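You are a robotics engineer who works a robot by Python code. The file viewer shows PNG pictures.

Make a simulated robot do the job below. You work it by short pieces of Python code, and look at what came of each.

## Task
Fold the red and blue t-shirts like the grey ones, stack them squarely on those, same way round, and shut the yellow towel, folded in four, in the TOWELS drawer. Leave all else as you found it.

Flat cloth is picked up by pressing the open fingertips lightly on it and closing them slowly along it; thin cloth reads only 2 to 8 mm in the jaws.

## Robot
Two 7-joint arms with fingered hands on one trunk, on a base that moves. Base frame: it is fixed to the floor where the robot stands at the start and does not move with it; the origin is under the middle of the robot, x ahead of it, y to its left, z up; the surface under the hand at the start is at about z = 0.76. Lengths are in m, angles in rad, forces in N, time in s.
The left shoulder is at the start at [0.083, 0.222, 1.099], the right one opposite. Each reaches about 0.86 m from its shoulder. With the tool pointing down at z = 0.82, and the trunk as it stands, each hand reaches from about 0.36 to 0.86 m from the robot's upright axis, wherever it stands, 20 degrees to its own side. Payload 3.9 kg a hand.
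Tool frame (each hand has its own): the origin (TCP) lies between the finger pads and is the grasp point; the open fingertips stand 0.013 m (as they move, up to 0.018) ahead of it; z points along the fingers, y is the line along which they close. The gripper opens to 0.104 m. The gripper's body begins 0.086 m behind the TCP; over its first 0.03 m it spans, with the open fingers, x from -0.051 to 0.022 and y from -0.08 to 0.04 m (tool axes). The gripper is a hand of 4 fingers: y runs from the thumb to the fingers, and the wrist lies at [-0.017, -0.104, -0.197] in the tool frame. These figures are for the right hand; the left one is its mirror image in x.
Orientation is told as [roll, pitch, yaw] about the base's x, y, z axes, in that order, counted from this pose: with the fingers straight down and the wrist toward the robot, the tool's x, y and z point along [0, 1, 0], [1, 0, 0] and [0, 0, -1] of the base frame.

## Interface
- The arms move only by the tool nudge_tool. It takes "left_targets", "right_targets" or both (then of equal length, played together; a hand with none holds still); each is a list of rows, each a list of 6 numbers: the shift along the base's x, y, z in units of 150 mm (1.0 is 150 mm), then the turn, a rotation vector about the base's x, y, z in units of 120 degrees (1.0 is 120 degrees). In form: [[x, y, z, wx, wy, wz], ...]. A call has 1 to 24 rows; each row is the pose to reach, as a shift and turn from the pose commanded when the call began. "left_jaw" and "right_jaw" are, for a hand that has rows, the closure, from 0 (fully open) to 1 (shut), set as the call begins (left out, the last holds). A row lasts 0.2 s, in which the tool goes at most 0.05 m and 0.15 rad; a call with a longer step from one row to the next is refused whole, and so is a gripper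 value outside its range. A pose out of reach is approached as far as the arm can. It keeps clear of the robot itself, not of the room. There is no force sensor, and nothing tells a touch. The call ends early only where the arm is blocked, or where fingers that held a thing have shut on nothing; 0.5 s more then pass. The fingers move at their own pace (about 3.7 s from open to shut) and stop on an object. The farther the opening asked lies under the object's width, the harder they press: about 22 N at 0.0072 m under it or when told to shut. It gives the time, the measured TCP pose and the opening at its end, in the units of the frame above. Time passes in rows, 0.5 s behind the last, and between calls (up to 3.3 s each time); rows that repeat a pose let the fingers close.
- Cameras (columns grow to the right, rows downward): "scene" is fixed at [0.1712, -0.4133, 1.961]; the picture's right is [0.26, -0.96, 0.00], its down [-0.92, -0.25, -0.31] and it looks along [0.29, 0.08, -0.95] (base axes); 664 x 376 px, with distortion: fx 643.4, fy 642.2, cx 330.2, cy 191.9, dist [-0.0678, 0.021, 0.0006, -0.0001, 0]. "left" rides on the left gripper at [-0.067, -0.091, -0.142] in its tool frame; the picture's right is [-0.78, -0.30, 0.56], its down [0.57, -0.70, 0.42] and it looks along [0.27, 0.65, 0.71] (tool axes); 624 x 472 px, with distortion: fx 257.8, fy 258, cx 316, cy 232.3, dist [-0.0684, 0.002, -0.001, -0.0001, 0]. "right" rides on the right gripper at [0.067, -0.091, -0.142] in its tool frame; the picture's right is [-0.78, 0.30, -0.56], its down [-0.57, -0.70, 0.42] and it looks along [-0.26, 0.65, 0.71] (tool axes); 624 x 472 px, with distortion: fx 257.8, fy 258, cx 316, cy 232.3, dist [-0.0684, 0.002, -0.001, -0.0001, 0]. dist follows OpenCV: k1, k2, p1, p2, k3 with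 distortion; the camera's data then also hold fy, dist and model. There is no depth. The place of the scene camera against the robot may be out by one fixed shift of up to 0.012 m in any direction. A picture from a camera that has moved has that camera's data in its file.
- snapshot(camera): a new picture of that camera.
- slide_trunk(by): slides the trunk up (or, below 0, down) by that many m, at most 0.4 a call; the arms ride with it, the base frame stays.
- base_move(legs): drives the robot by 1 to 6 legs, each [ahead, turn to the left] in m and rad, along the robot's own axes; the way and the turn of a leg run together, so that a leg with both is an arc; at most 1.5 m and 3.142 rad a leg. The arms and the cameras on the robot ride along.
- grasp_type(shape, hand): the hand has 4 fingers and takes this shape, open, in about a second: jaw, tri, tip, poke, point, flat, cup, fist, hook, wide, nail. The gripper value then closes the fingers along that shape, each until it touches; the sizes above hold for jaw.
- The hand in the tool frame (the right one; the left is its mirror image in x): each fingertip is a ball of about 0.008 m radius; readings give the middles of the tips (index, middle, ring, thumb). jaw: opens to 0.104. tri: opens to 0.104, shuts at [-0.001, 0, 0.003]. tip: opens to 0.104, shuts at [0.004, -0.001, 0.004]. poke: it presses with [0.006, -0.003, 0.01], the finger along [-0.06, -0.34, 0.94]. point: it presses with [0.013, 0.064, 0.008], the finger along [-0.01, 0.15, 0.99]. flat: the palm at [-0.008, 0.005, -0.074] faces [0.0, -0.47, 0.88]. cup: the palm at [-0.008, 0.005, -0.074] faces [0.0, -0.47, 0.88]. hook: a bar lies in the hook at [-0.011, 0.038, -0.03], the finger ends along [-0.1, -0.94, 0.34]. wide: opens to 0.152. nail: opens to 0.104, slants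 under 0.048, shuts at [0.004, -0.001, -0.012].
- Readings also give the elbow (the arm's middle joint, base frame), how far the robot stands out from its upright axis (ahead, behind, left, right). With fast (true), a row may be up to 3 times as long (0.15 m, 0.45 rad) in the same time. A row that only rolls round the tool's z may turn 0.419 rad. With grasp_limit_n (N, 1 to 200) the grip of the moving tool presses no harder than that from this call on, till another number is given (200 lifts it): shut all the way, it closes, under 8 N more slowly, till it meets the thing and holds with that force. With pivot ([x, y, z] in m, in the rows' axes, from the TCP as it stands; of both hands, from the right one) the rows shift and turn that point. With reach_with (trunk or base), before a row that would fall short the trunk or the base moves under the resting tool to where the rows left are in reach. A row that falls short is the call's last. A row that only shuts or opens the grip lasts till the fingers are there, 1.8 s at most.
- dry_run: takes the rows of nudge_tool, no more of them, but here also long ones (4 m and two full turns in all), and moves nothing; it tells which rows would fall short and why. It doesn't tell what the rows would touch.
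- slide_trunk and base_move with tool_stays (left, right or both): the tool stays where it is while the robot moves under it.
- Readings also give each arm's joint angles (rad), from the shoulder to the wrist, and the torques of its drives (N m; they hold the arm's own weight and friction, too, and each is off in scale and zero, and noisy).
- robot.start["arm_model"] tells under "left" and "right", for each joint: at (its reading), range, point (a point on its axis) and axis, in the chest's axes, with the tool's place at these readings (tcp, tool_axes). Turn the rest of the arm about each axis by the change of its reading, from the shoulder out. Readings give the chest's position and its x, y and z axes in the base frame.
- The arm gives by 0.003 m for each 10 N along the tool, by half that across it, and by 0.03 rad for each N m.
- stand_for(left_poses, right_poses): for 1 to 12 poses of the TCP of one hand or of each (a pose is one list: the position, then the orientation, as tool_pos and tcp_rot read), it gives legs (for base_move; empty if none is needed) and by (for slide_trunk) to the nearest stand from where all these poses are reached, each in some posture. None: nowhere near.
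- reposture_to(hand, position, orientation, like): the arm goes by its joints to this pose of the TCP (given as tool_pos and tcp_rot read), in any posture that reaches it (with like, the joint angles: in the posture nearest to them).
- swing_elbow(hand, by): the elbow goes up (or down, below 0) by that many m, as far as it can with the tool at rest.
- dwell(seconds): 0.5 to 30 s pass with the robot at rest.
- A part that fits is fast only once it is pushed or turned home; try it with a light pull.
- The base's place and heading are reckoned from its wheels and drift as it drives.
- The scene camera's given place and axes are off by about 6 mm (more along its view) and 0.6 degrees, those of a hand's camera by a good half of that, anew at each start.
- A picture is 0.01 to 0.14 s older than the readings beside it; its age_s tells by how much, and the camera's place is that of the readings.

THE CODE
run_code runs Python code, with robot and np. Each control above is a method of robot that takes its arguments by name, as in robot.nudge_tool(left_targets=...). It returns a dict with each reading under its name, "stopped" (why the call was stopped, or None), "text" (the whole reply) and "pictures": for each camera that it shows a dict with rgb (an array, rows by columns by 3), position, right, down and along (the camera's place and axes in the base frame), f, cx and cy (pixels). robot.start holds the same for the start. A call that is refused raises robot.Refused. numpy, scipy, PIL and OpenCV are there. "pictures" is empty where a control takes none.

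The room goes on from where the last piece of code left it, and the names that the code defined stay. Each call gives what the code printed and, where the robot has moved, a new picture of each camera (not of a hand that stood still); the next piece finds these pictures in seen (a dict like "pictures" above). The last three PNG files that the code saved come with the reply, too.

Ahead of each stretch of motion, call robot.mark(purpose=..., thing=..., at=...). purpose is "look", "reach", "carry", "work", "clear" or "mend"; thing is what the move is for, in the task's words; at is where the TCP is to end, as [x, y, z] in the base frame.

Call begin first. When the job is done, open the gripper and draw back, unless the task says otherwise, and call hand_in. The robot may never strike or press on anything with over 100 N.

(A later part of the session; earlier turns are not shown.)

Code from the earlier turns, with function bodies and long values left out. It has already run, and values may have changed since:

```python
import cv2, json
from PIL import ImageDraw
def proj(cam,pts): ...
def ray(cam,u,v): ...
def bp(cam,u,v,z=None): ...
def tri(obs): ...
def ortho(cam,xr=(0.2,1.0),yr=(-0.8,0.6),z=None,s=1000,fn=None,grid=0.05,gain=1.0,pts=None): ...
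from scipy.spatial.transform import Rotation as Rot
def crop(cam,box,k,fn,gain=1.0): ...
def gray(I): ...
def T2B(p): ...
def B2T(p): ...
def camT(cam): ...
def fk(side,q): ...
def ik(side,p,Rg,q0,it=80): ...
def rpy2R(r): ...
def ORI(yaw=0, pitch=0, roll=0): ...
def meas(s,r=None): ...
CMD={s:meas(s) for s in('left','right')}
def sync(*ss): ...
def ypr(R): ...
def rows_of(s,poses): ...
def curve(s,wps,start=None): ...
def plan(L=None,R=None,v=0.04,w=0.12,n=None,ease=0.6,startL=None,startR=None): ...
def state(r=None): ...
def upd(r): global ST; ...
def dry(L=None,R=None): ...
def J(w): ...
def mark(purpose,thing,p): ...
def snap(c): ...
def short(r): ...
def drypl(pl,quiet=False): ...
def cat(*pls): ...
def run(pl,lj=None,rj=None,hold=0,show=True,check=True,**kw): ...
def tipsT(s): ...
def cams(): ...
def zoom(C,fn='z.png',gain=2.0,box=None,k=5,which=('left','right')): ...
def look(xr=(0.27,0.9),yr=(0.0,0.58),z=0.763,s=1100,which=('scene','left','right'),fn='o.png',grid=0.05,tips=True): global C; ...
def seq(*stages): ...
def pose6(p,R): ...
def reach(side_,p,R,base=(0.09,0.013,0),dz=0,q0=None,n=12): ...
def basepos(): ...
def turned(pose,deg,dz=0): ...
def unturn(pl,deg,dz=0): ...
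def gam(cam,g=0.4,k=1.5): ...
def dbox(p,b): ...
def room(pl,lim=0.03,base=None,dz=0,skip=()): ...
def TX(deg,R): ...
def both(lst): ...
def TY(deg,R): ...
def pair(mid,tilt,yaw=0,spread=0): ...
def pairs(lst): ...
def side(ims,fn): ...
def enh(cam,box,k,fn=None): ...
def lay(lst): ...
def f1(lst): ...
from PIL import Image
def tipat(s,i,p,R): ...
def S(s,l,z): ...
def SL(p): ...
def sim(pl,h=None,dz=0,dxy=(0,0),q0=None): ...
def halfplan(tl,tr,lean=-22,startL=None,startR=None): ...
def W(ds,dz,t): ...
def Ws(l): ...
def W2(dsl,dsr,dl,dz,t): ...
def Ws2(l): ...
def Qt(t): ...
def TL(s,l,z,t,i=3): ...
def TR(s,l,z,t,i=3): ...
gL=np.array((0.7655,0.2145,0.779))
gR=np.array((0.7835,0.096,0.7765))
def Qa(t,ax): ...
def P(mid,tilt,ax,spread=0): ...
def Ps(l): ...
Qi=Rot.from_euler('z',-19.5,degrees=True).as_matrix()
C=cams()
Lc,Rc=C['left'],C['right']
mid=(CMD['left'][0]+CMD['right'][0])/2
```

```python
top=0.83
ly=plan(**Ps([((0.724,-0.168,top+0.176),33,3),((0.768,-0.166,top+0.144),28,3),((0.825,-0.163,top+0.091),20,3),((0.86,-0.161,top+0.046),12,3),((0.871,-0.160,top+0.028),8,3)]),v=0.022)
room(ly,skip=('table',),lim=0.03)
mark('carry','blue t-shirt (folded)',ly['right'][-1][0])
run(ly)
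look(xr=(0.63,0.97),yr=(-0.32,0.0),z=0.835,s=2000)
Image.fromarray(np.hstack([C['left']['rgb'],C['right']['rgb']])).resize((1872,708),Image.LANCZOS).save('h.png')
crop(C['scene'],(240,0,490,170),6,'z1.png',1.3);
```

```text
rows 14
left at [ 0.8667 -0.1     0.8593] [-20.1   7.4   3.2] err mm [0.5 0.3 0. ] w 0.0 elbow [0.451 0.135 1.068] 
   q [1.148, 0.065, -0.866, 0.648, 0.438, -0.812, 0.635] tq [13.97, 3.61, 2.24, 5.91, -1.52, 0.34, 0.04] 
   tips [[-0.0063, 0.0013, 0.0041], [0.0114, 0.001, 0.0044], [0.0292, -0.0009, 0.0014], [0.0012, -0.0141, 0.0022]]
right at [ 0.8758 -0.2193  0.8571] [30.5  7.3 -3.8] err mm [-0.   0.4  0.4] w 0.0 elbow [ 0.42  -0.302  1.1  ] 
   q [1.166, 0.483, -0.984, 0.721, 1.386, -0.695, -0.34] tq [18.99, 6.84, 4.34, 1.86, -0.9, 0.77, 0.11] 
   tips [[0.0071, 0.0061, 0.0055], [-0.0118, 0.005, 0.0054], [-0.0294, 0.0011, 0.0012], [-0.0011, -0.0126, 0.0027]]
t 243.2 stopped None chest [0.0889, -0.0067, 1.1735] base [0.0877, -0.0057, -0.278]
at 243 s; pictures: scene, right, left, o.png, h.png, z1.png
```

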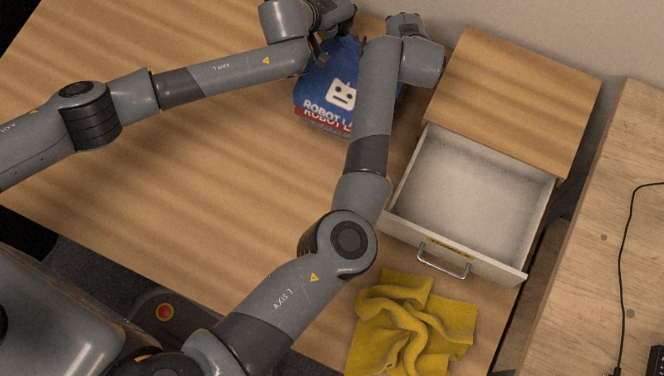

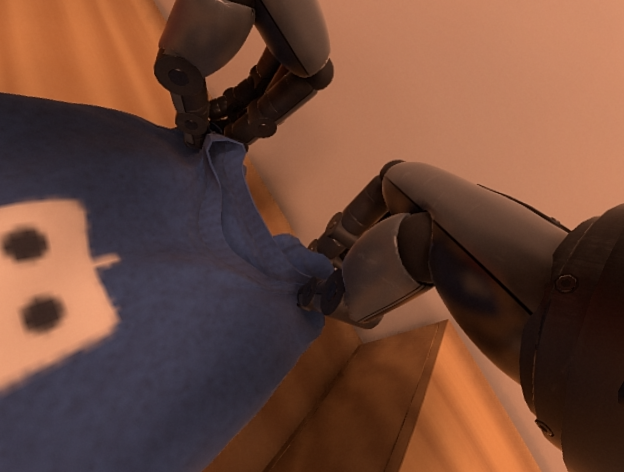

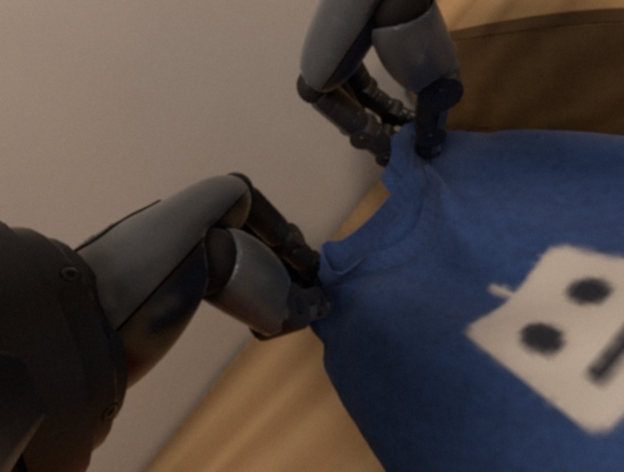

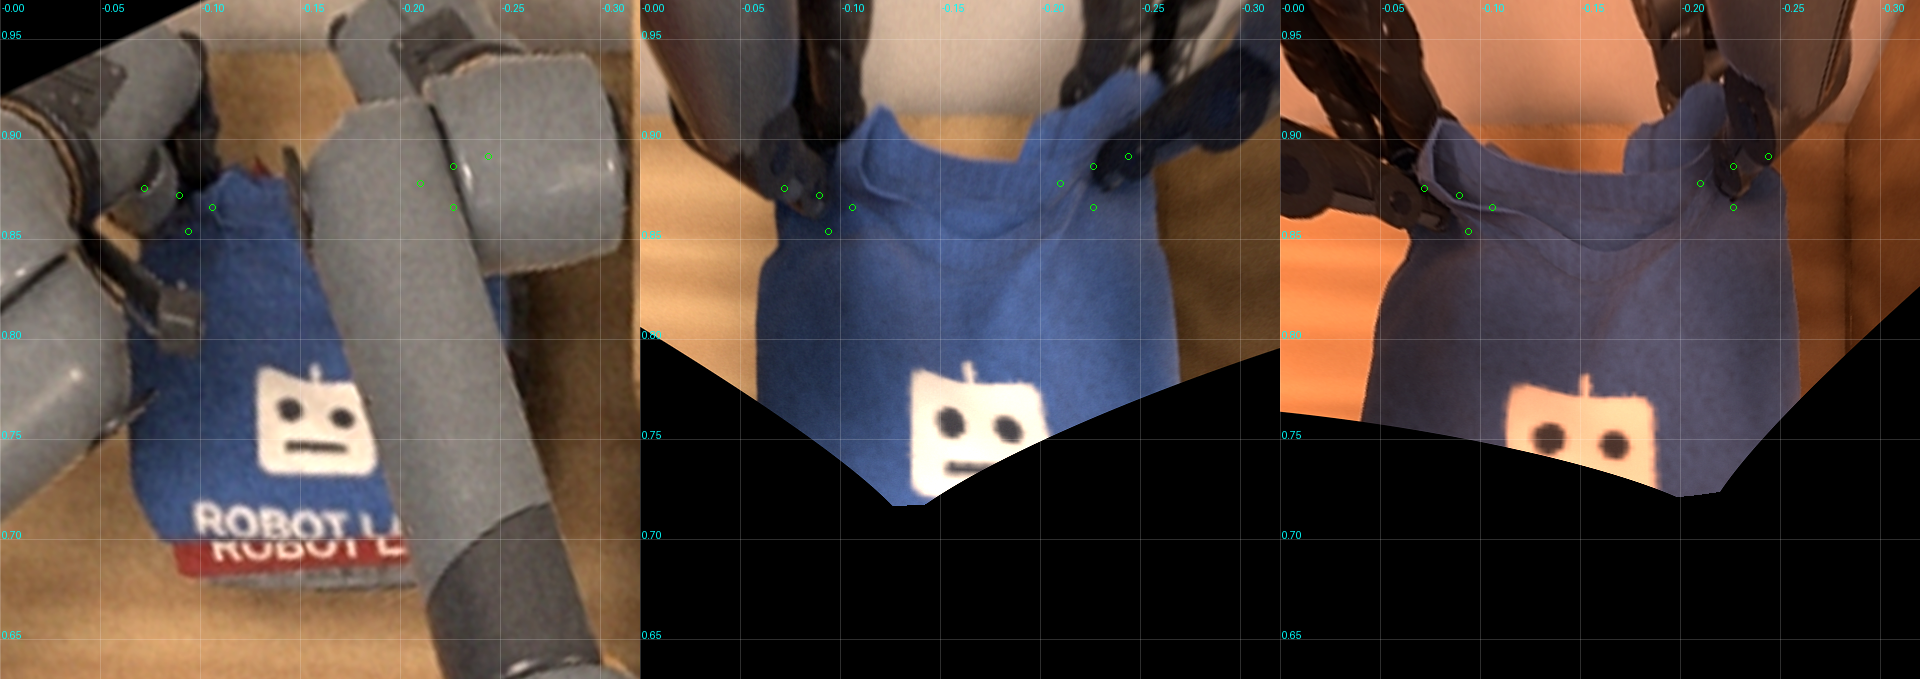

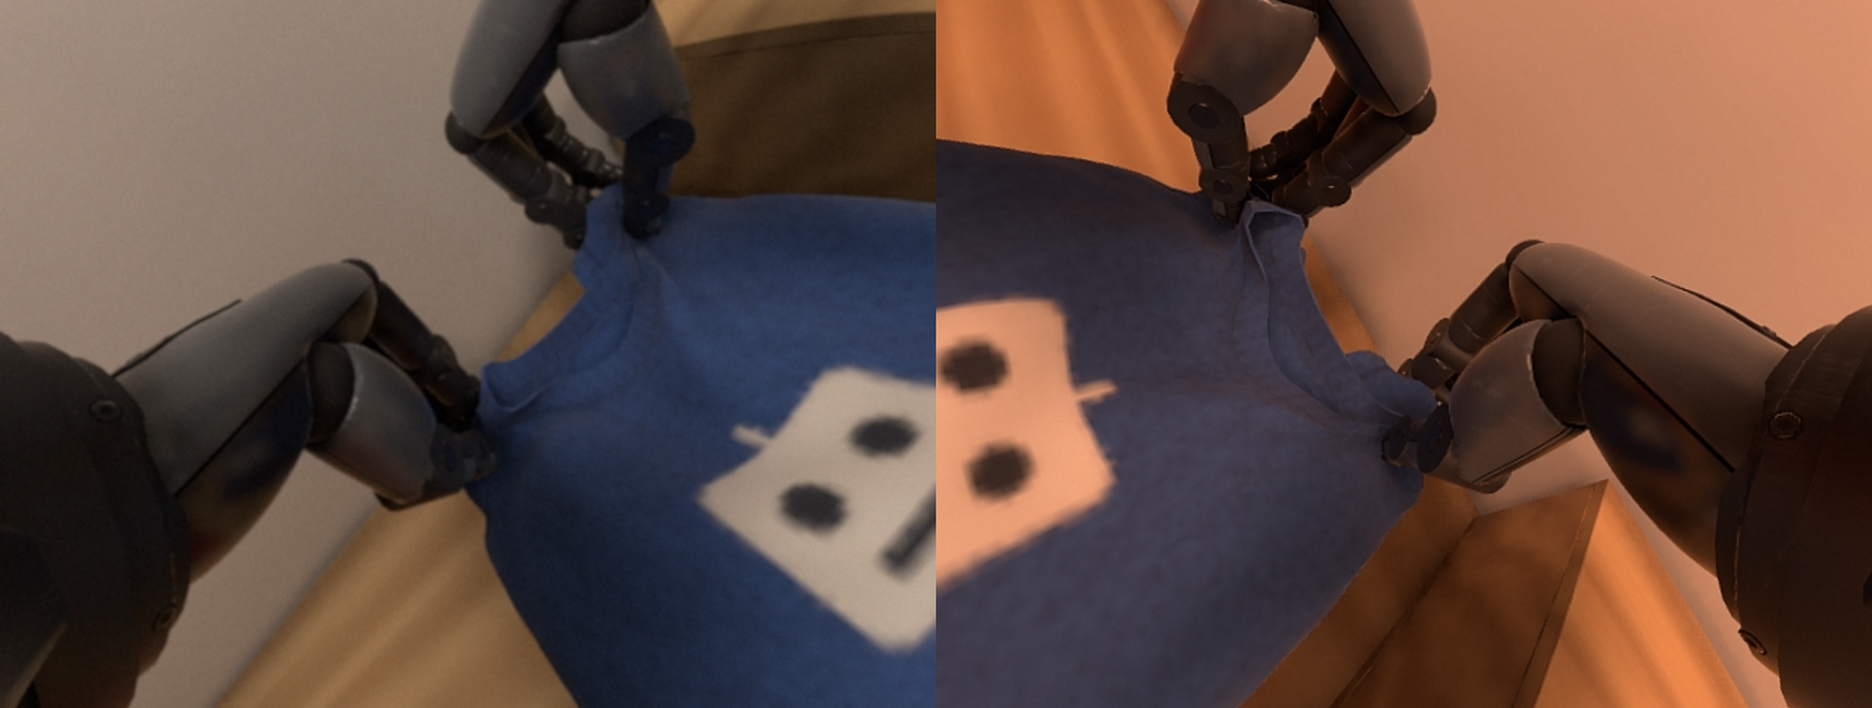

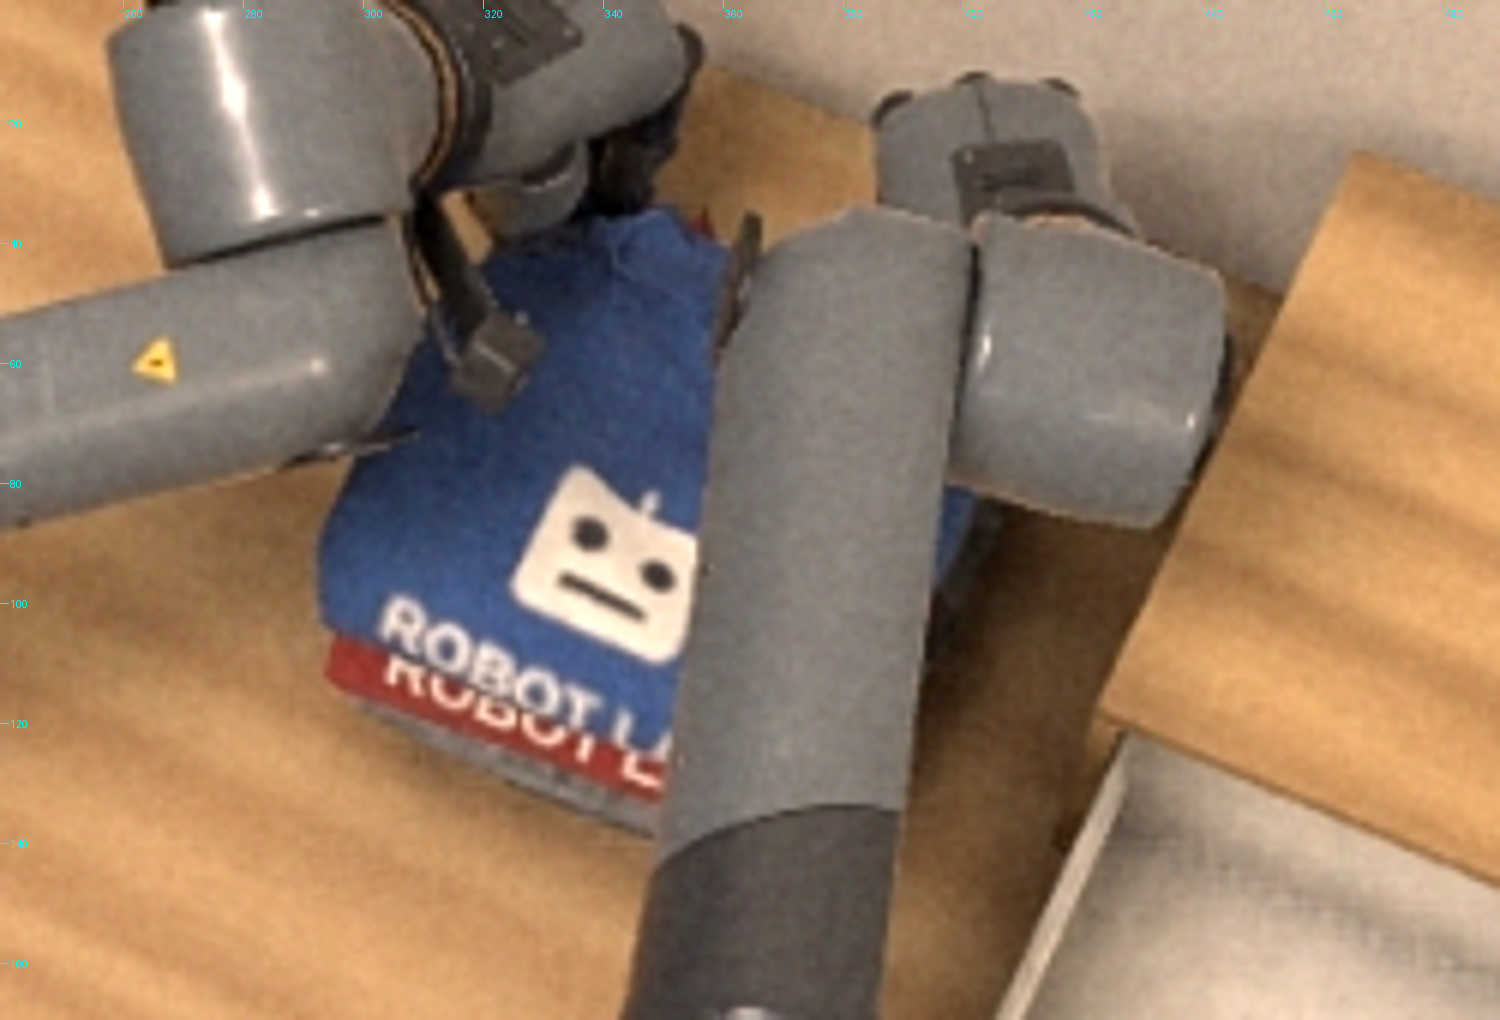

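```python
p0=plan(**Ps([((0.874,-0.160,top+0.028),8,3),((0.885,-0.159,top+0.031),10,3)]),n=8)
p1=plan(**Ps([((0.884,-0.159,top+0.075),12,3),((0.84,-0.16,top+0.125),12,3)]),v=0.025,startL=p0['left'][-1],startR=p0['right'][-1])
pl=cat(p0,p1);room(pl,skip=('table',),lim=0.03)
mark('clear','blue t-shirt (folded)',pl['right'][-1][0])
run(pl,lj=J(0.05),rj=J(0.05))
look(xr=(0.63,0.97),yr=(-0.32,0.0),z=0.845,s=2000)
Image.fromarray(np.hstack([C['left']['rgb'],C['right']['rgb']])).resize((1872,708),Image.LANCZOS).save('h.png')
```

```text
rows 14
left at [ 0.8356 -0.1     0.9557] [-20.4  11.    4.8] err mm [ 0.4  0.3 -0.6] w 0.0491 elbow [0.462 0.192 1.062] 
   q [1.089, 0.251, -0.84, 1.155, 0.367, -1.108, 0.731] tq [14.47, 2.05, 5.06, 6.08, -1.46, 0.47, -0.03] 
   tips [[-0.0099, 0.0328, 0.0037], [0.0111, 0.0329, 0.0038], [0.0316, 0.0325, 0.0012], [-0.0006, -0.0347, 0.0036]]
right at [ 0.8455 -0.2195  0.953 ] [30.7 10.6 -5.5] err mm [ 0.7  0.2 -0.7] w 0.0502 elbow [ 0.384 -0.385  1.122] 
   q [1.121, 0.799, -0.99, 1.274, 1.216, -0.759, 0.021] tq [19.12, 6.22, 8.53, 0.84, -0.88, 0.73, 0.1] 
   tips [[0.0105, 0.0335, 0.0037], [-0.0108, 0.0329, 0.0042], [-0.0321, 0.0327, 0.0003], [0.0011, -0.0333, 0.0032]]
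t 246.6 stopped None chest [0.0893, -0.0068, 1.1731] base [0.0877, -0.0057, -0.278]
at 247 s; pictures: scene, right, left, o.png, h.png
```

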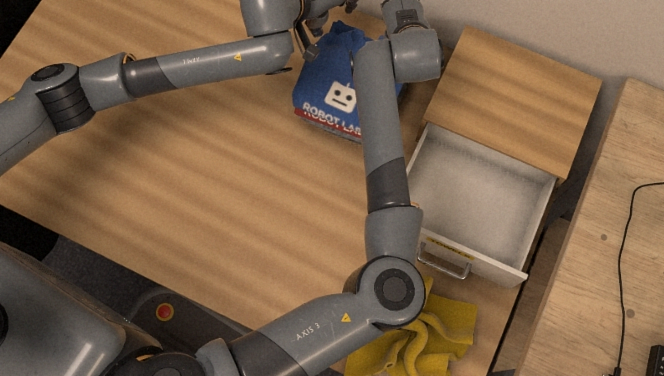

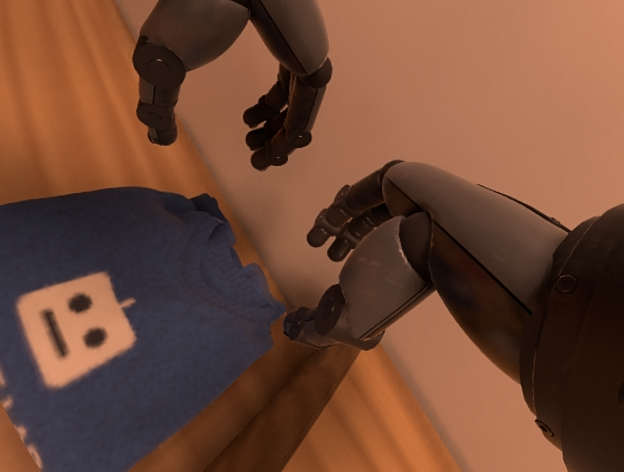

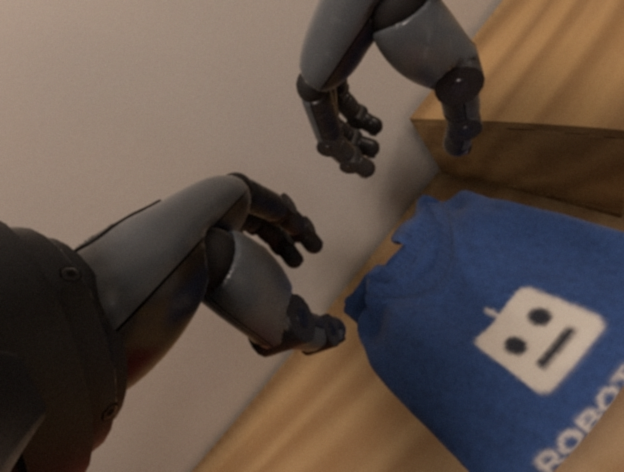

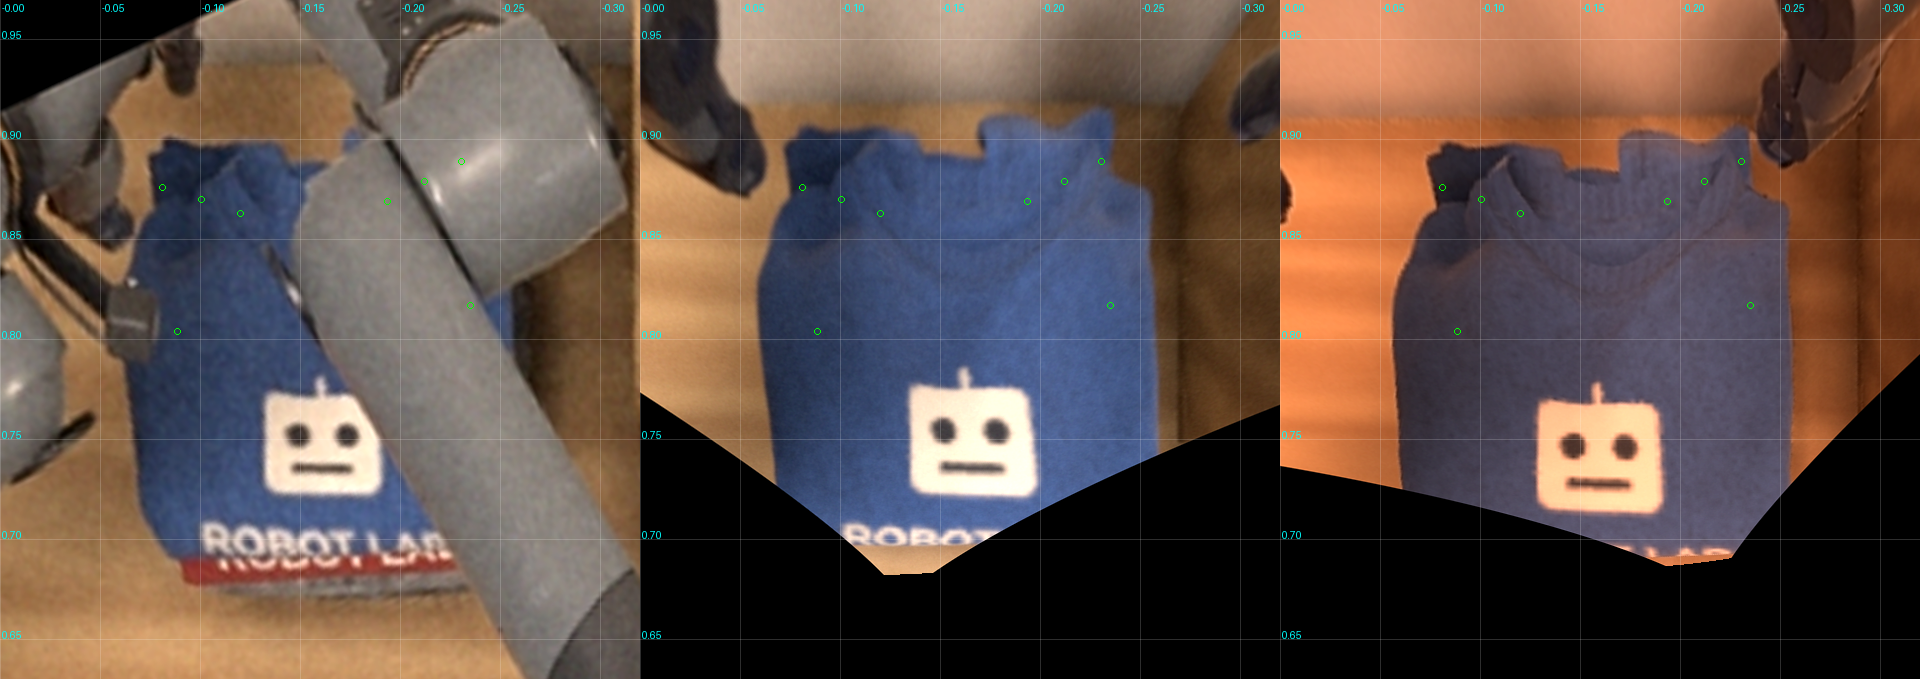

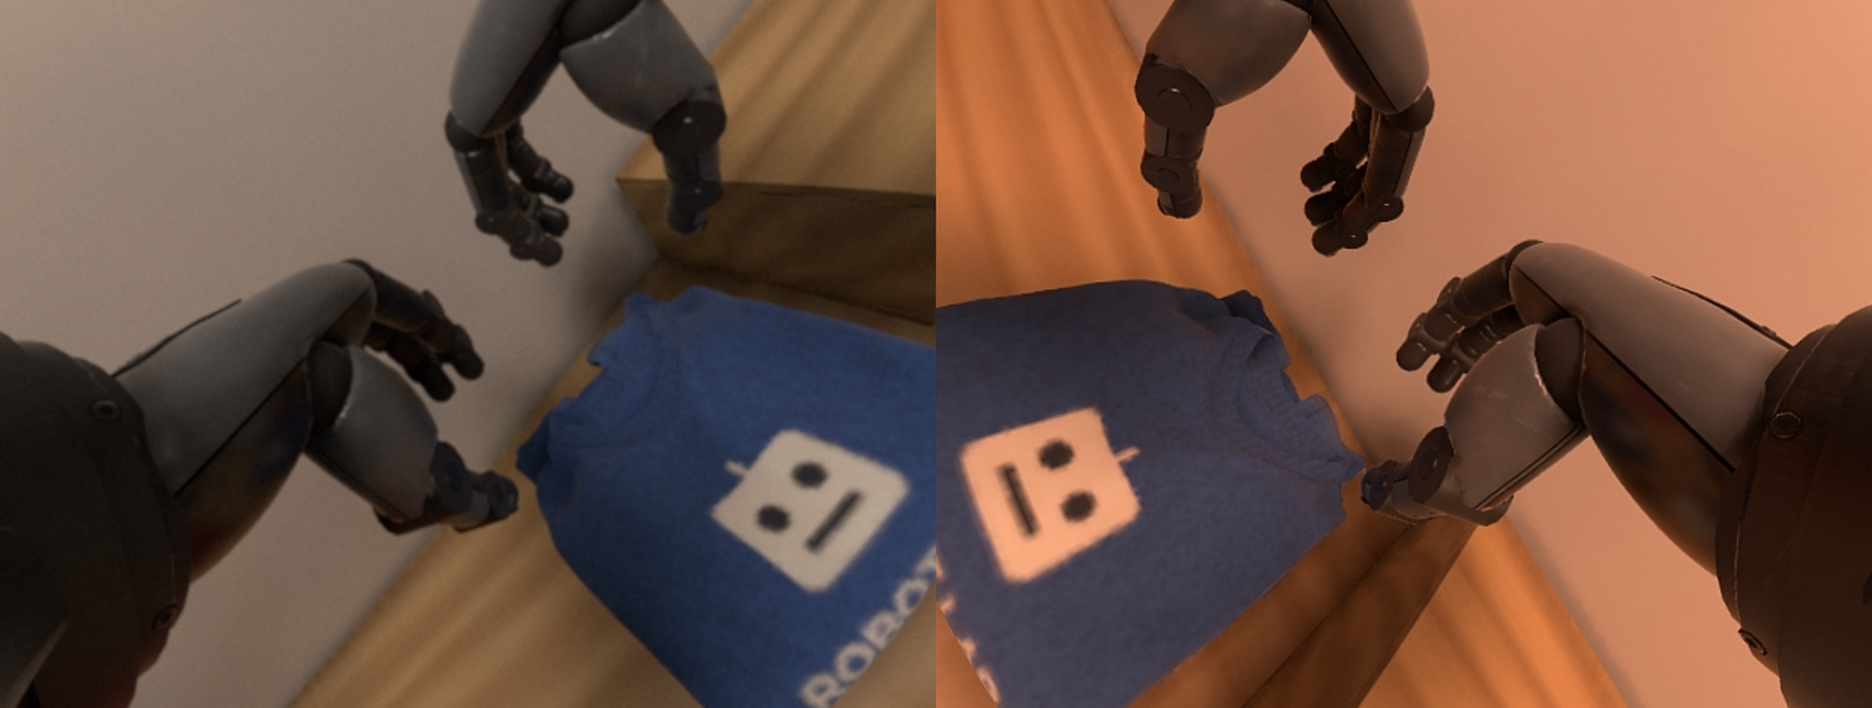

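```python
Lc,Rc=C['left'],C['right']
for nme,a,b in [('eyeL',(515,345),(76,302)),('eyeR',(540,317),(94,337)),('ant',(488,309),(134,301))]:
    p,e=tri([(Lc,*a),(Rc,*b)]);print(nme,p.round(4),e)
print(robot.start['pictures'].keys())
S0={k:camT(v) for k,v in robot.start['pictures'].items()} if True else None
crop(S0['scene'],(320,250,510,376),8,'z1.png',1.3)
Image.fromarray(np.hstack([S0['left']['rgb'],S0['right']['rgb']])).resize((1872,708),Image.LANCZOS).save('h.png')
ortho(S0['scene'],xr=(0.24,0.58),yr=(-0.64,-0.28),z=0.768,s=3000,gain=1.3,fn='z2.png',grid=0.02);
```

```text
eyeL [ 0.7451 -0.1508  0.8684] [array([6.8, 3.6]), array([ 6.7, -3.9])]
eyeR [ 0.7457 -0.1748  0.8644] [array([5.5, 2.6]), array([ 5.3, -3.4])]
ant [ 0.7767 -0.1617  0.8568] [array([3.3, 1.8]), array([ 3.3, -2. ])]
dict_keys(['scene', 'right', 'left'])
at 247 s; pictures: z1.png, h.png, z2.png
```

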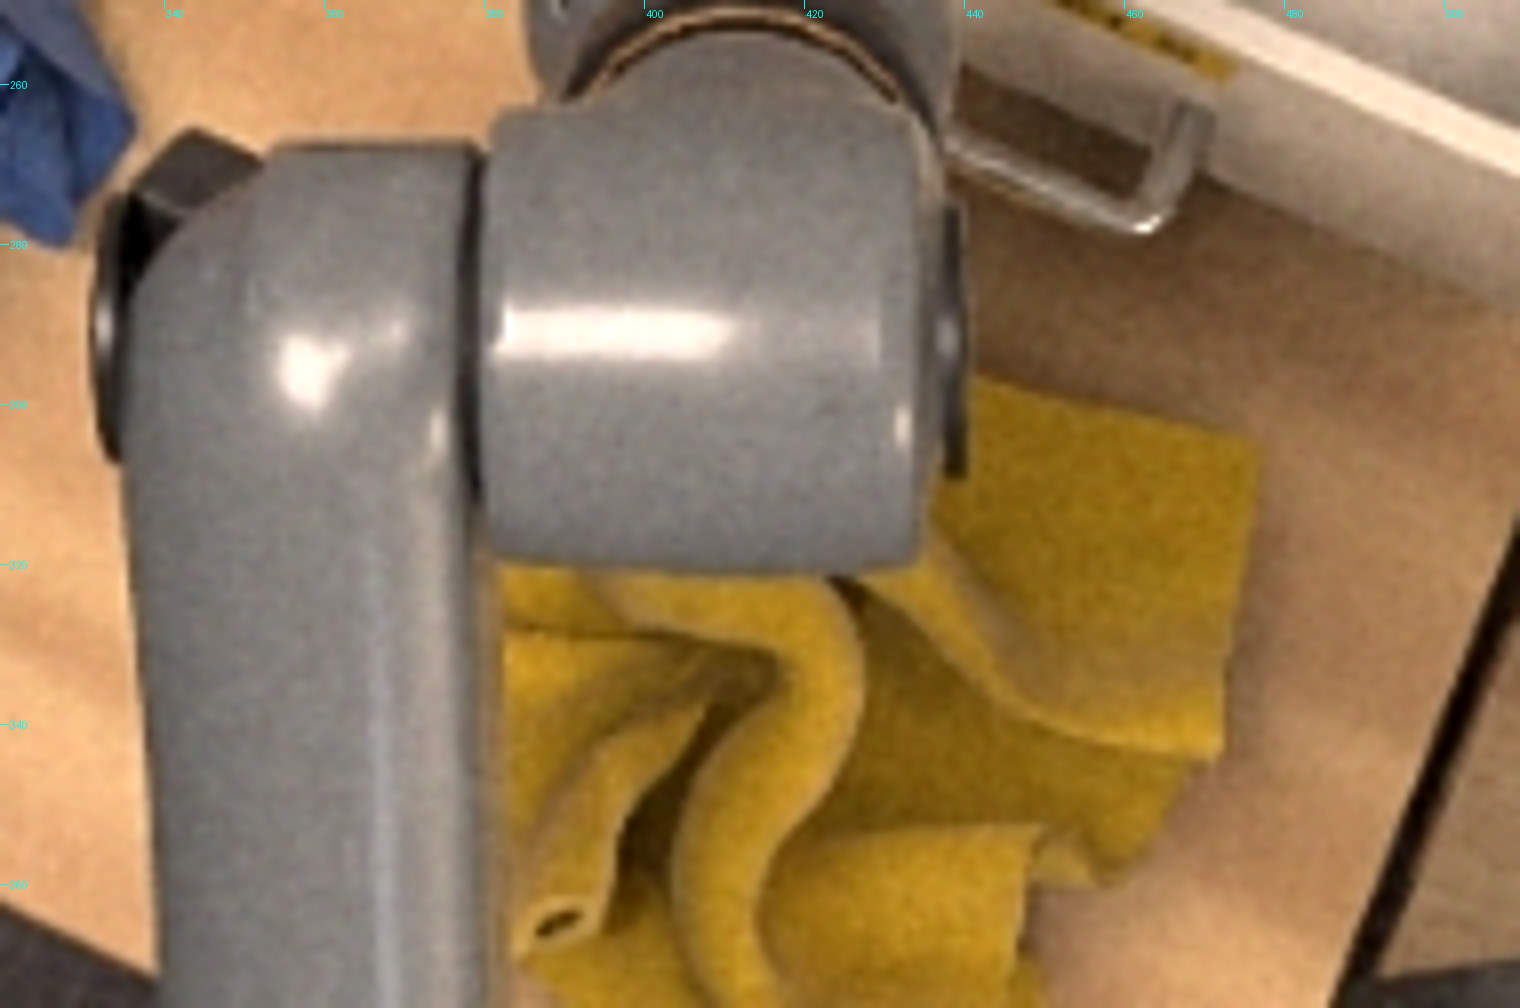

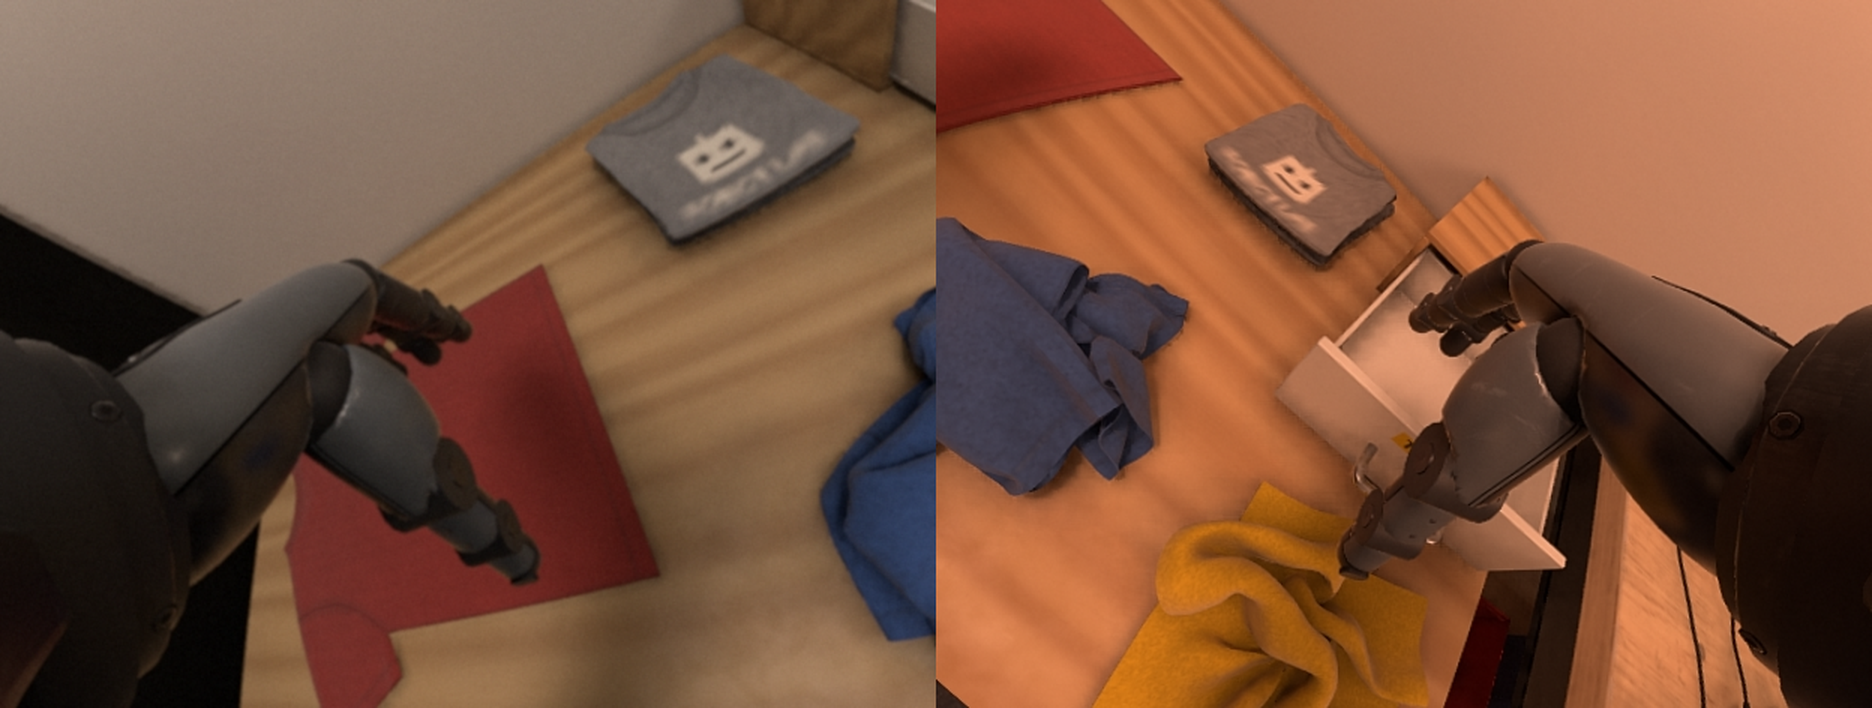

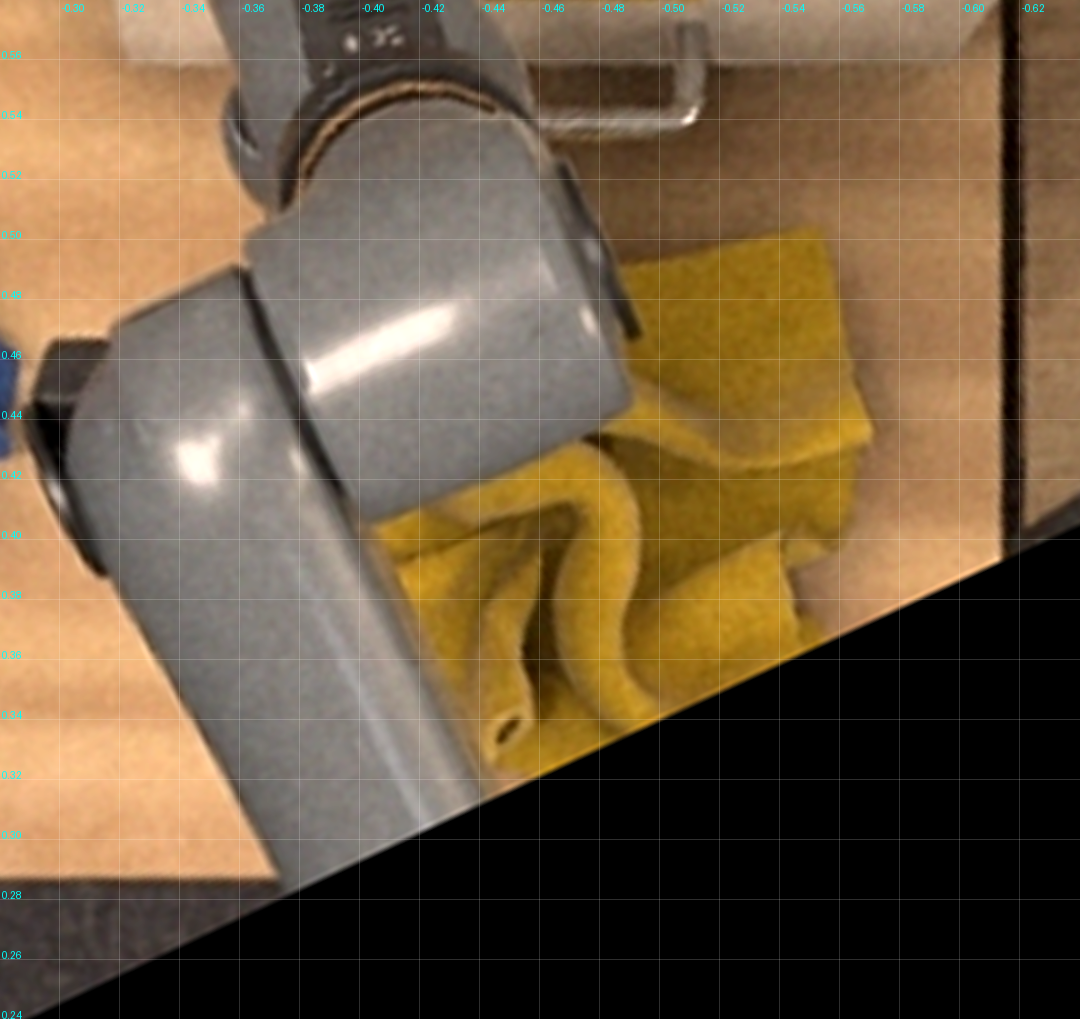

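```python
def side_view(cam,s,x0,fn=None,gain=1.8):
    p,R=meas(s);k=3500
    Y=np.arange(-0.13,0.09,1/k);Z=np.arange(-0.22,0.03,1/k);YY,ZZ=np.meshgrid(Y,Z)
    Pw=p+np.stack([np.full_like(YY,x0),YY,ZZ],-1)@R.T
    uv=np.nan_to_num(proj(cam,Pw),nan=-100).astype(np.float32)
    o=np.clip(cv2.remap(cam['rgb'],uv[...,0],uv[...,1],cv2.INTER_CUBIC)*gain,0,255).astype(np.uint8)
    I=Image.fromarray(o);D=ImageDraw.Draw(I,'RGBA')
    for y in np.arange(-0.12,0.09,0.02): c=(y+0.13)*k;D.line([(c,0),(c,I.height)],fill=(255,255,255,60));D.text((c+2,2),'%.2f'%y,fill=(0,255,255,255))
    for z in np.arange(-0.2,0.03,0.02): c=(z+0.22)*k;D.line([(0,c),(I.width,c)],fill=(255,255,255,60));D.text((2,c-11),'%.2f'%z,fill=(0,255,255,255))
    return I
side([side_view(Rc,'left',-0.009),side_view(Lc,'right',0.009)],'z1.png')
crop(S0['right'],(230,200,460,420),5,'z2.png',1.5)
crop(C['scene'],(370,200,560,320),8,'z3.png',1.3);
```

```text
at 247 s; pictures: z1.png, z2.png, z3.png
```

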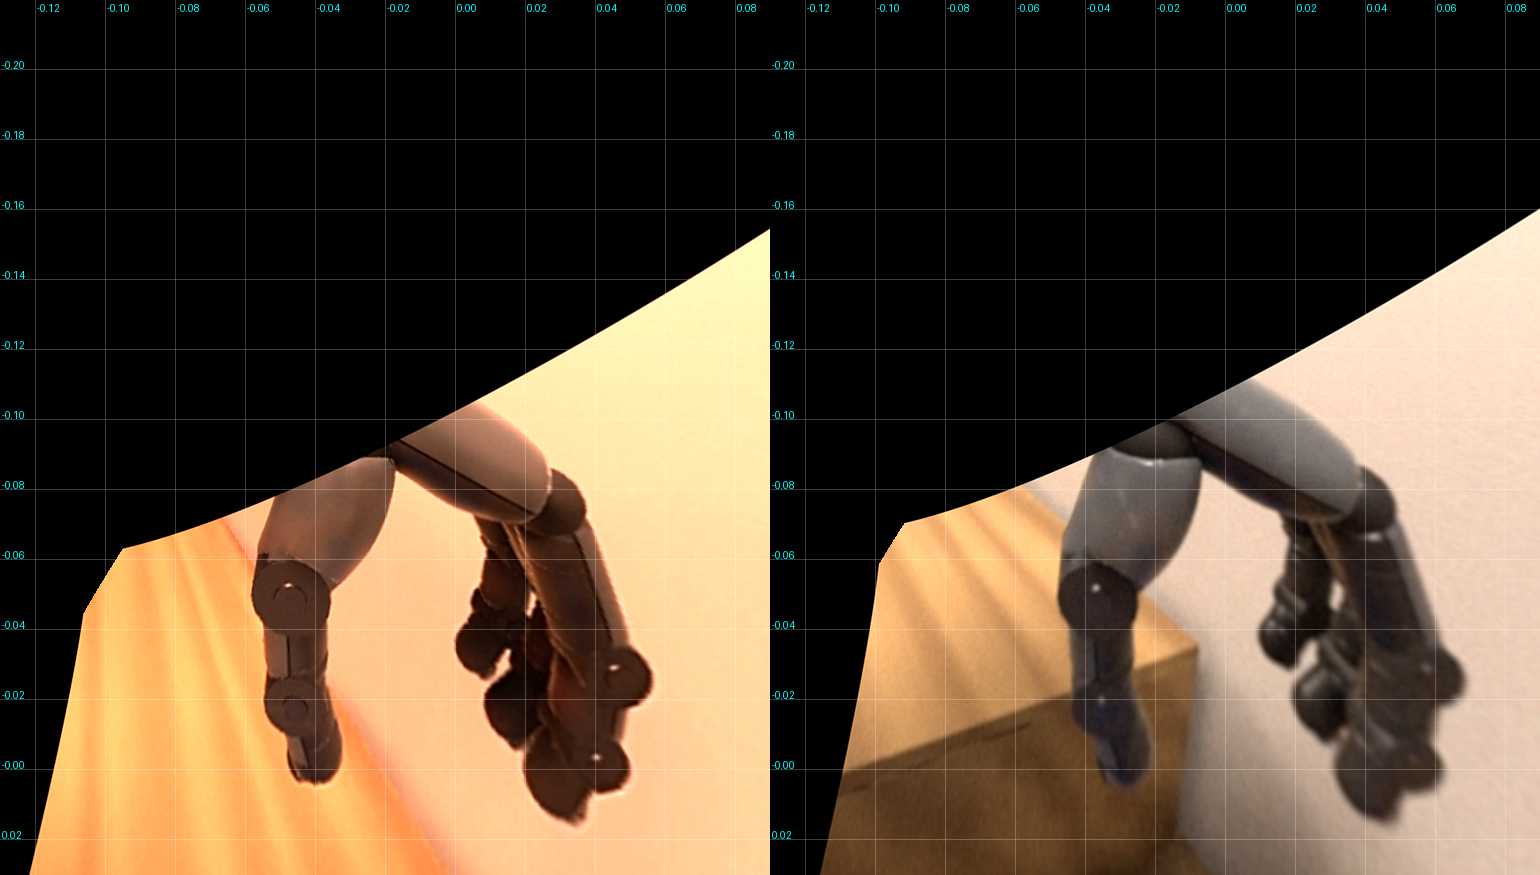

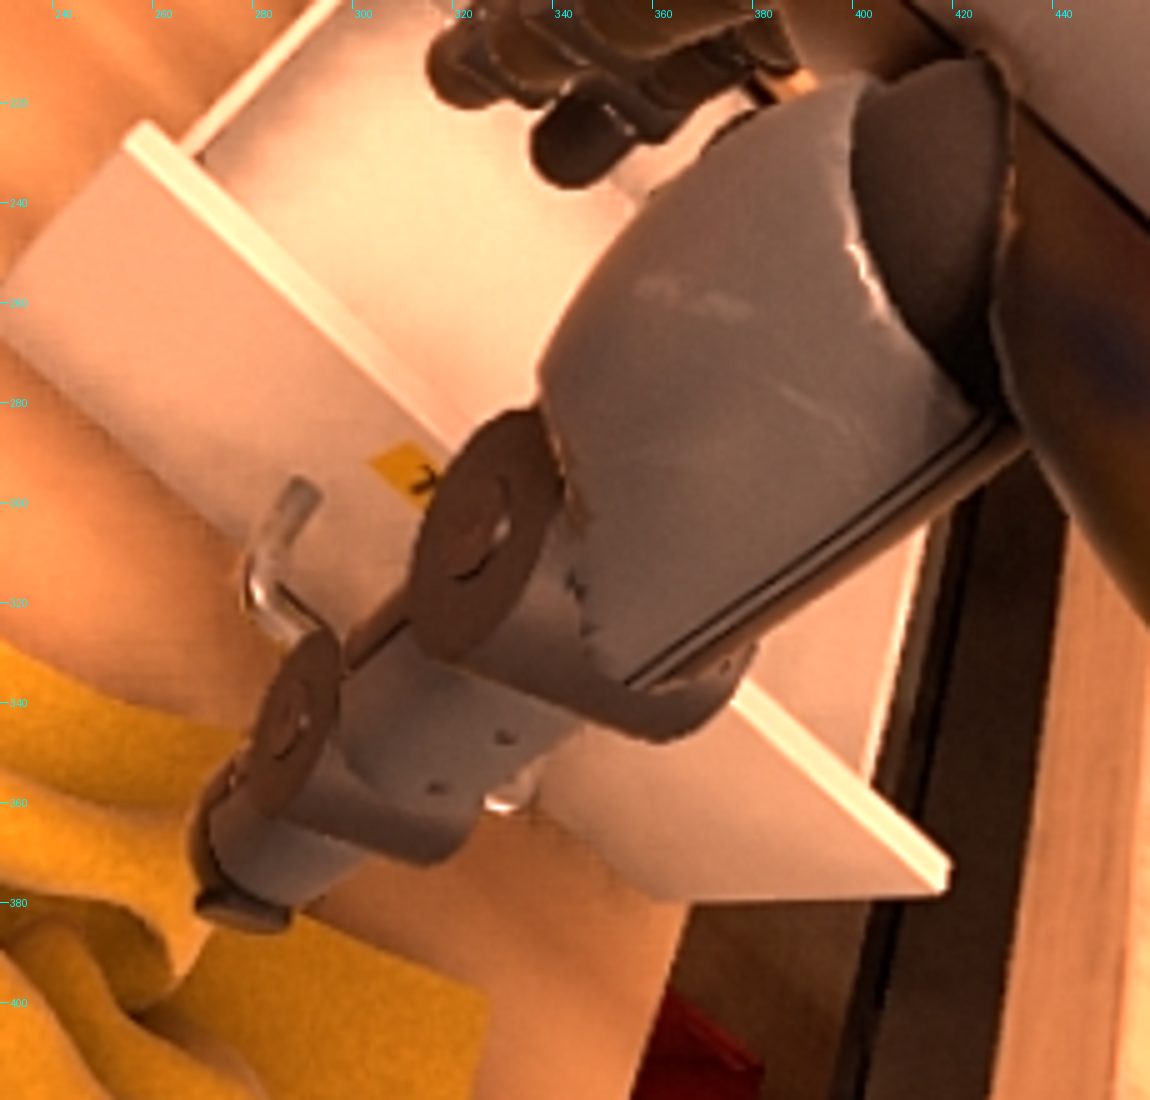

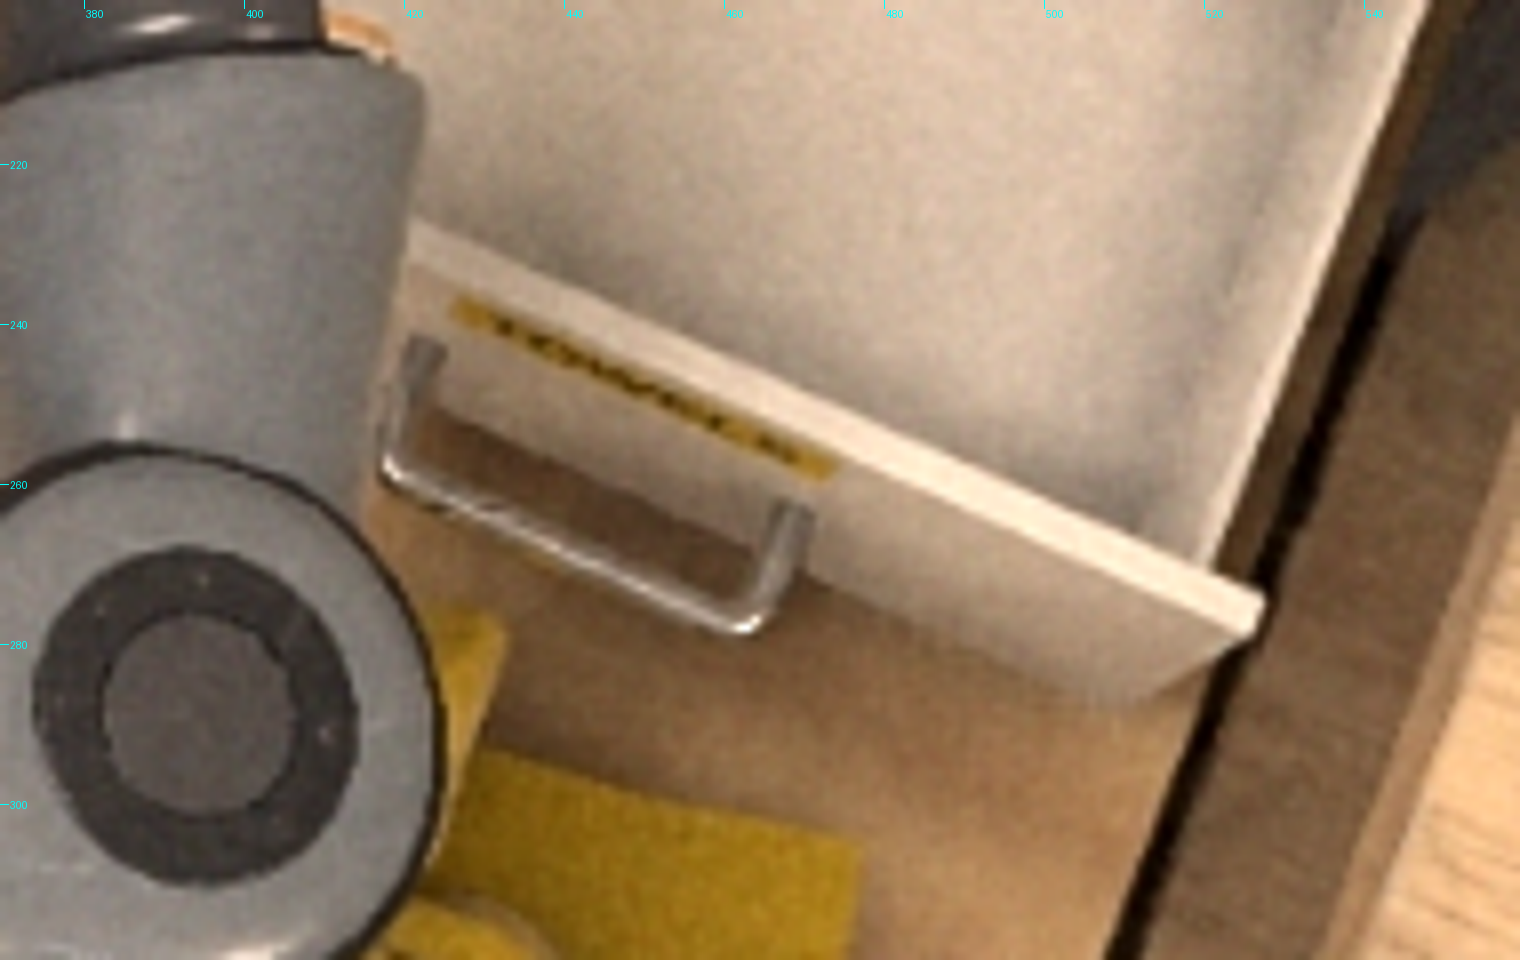

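```python
sc=C['scene'];r0=S0['right']
for nme,a,b in [('root L',(422.8,242.5),(290,297)),('corner L',(418.5,258),(280.5,318)),('corner R',(462.5,277),(331,359.5)),('front top R',(526,279),(418,378)),('B',(477,305),(327,398))]:
    p,e=tri([(sc,*a),(r0,*b)]);print(nme,p.round(4),e)
print('A',bp(r0,(1265-936)/1.5,482/1.5,0.763),bp(sc,382.5,269,0.763),'B',bp(sc,477,305,0.763),bp(r0,327,398,0.763))
HS=[]
for x in (0.009,-0.011,-0.032):
    HS+=[(x,0.023,0.003,0.008),(x,0.037,-0.002,0.008),(x,0.042,-0.015,0.008),(x,0.046,-0.027,0.009),(x,0.043,-0.04,0.01),(x,0.039,-0.052,0.01),(x,0.035,-0.064,0.011),(x,0.03,-0.076,0.012)]
HS+=[(0,-0.023,0.003,0.008),(0,-0.032,-0.018,0.009),(0,-0.036,-0.033,0.01),(0,-0.04,-0.048,0.012),(0,-0.038,-0.06,0.016),(0,-0.035,-0.075,0.02),(-0.013,0,-0.095,0.03),(-0.03,0,-0.095,0.022),(-0.013,-0.04,-0.12,0.036),(-0.015,-0.07,-0.16,0.04),(-0.017,-0.104,-0.197,0.065),(0.067,-0.091,-0.142,0.025)]
HS=np.array(HS)
def hand(s,p,R): return np.array(p)+(HS[:,:3]*[-1 if s=='left' else 1,1,1])@R.T
def clear(s,p,R,boxes):
    Pn=hand(s,p,R);return {k:round(float(min(dbox(x,b)-r for x,r in zip(Pn,HS[:,3]))),3) for k,b in boxes.items()}
```

```text
root L [ 0.5605 -0.4126  0.8116] [array([-0.4, -1. ]), array([0.2, 1.5])]
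corner L [ 0.5308 -0.4173  0.8101] [array([-0.2, -0.9]), array([-0. ,  1.4])]
corner R [ 0.5316 -0.5034  0.8134] [array([ 0. , -0.7]), array([-0.2,  1.1])]
front top R [ 0.5608 -0.5975  0.8715] [array([ 0., -1.]), array([-0.1,  1.5])]
B [ 0.5075 -0.5538  0.7613] [array([ 0.2, -0.7]), array([-0.4,  1.1])]
A [ 0.49645517 -0.36575117  0.763     ] [ 0.49272741 -0.36678738  0.763     ] B [ 0.50563755 -0.55379163  0.763     ] [ 0.50840044 -0.55251408  0.763     ]
at 247 s; pictures: none, as the robot has not moved
```

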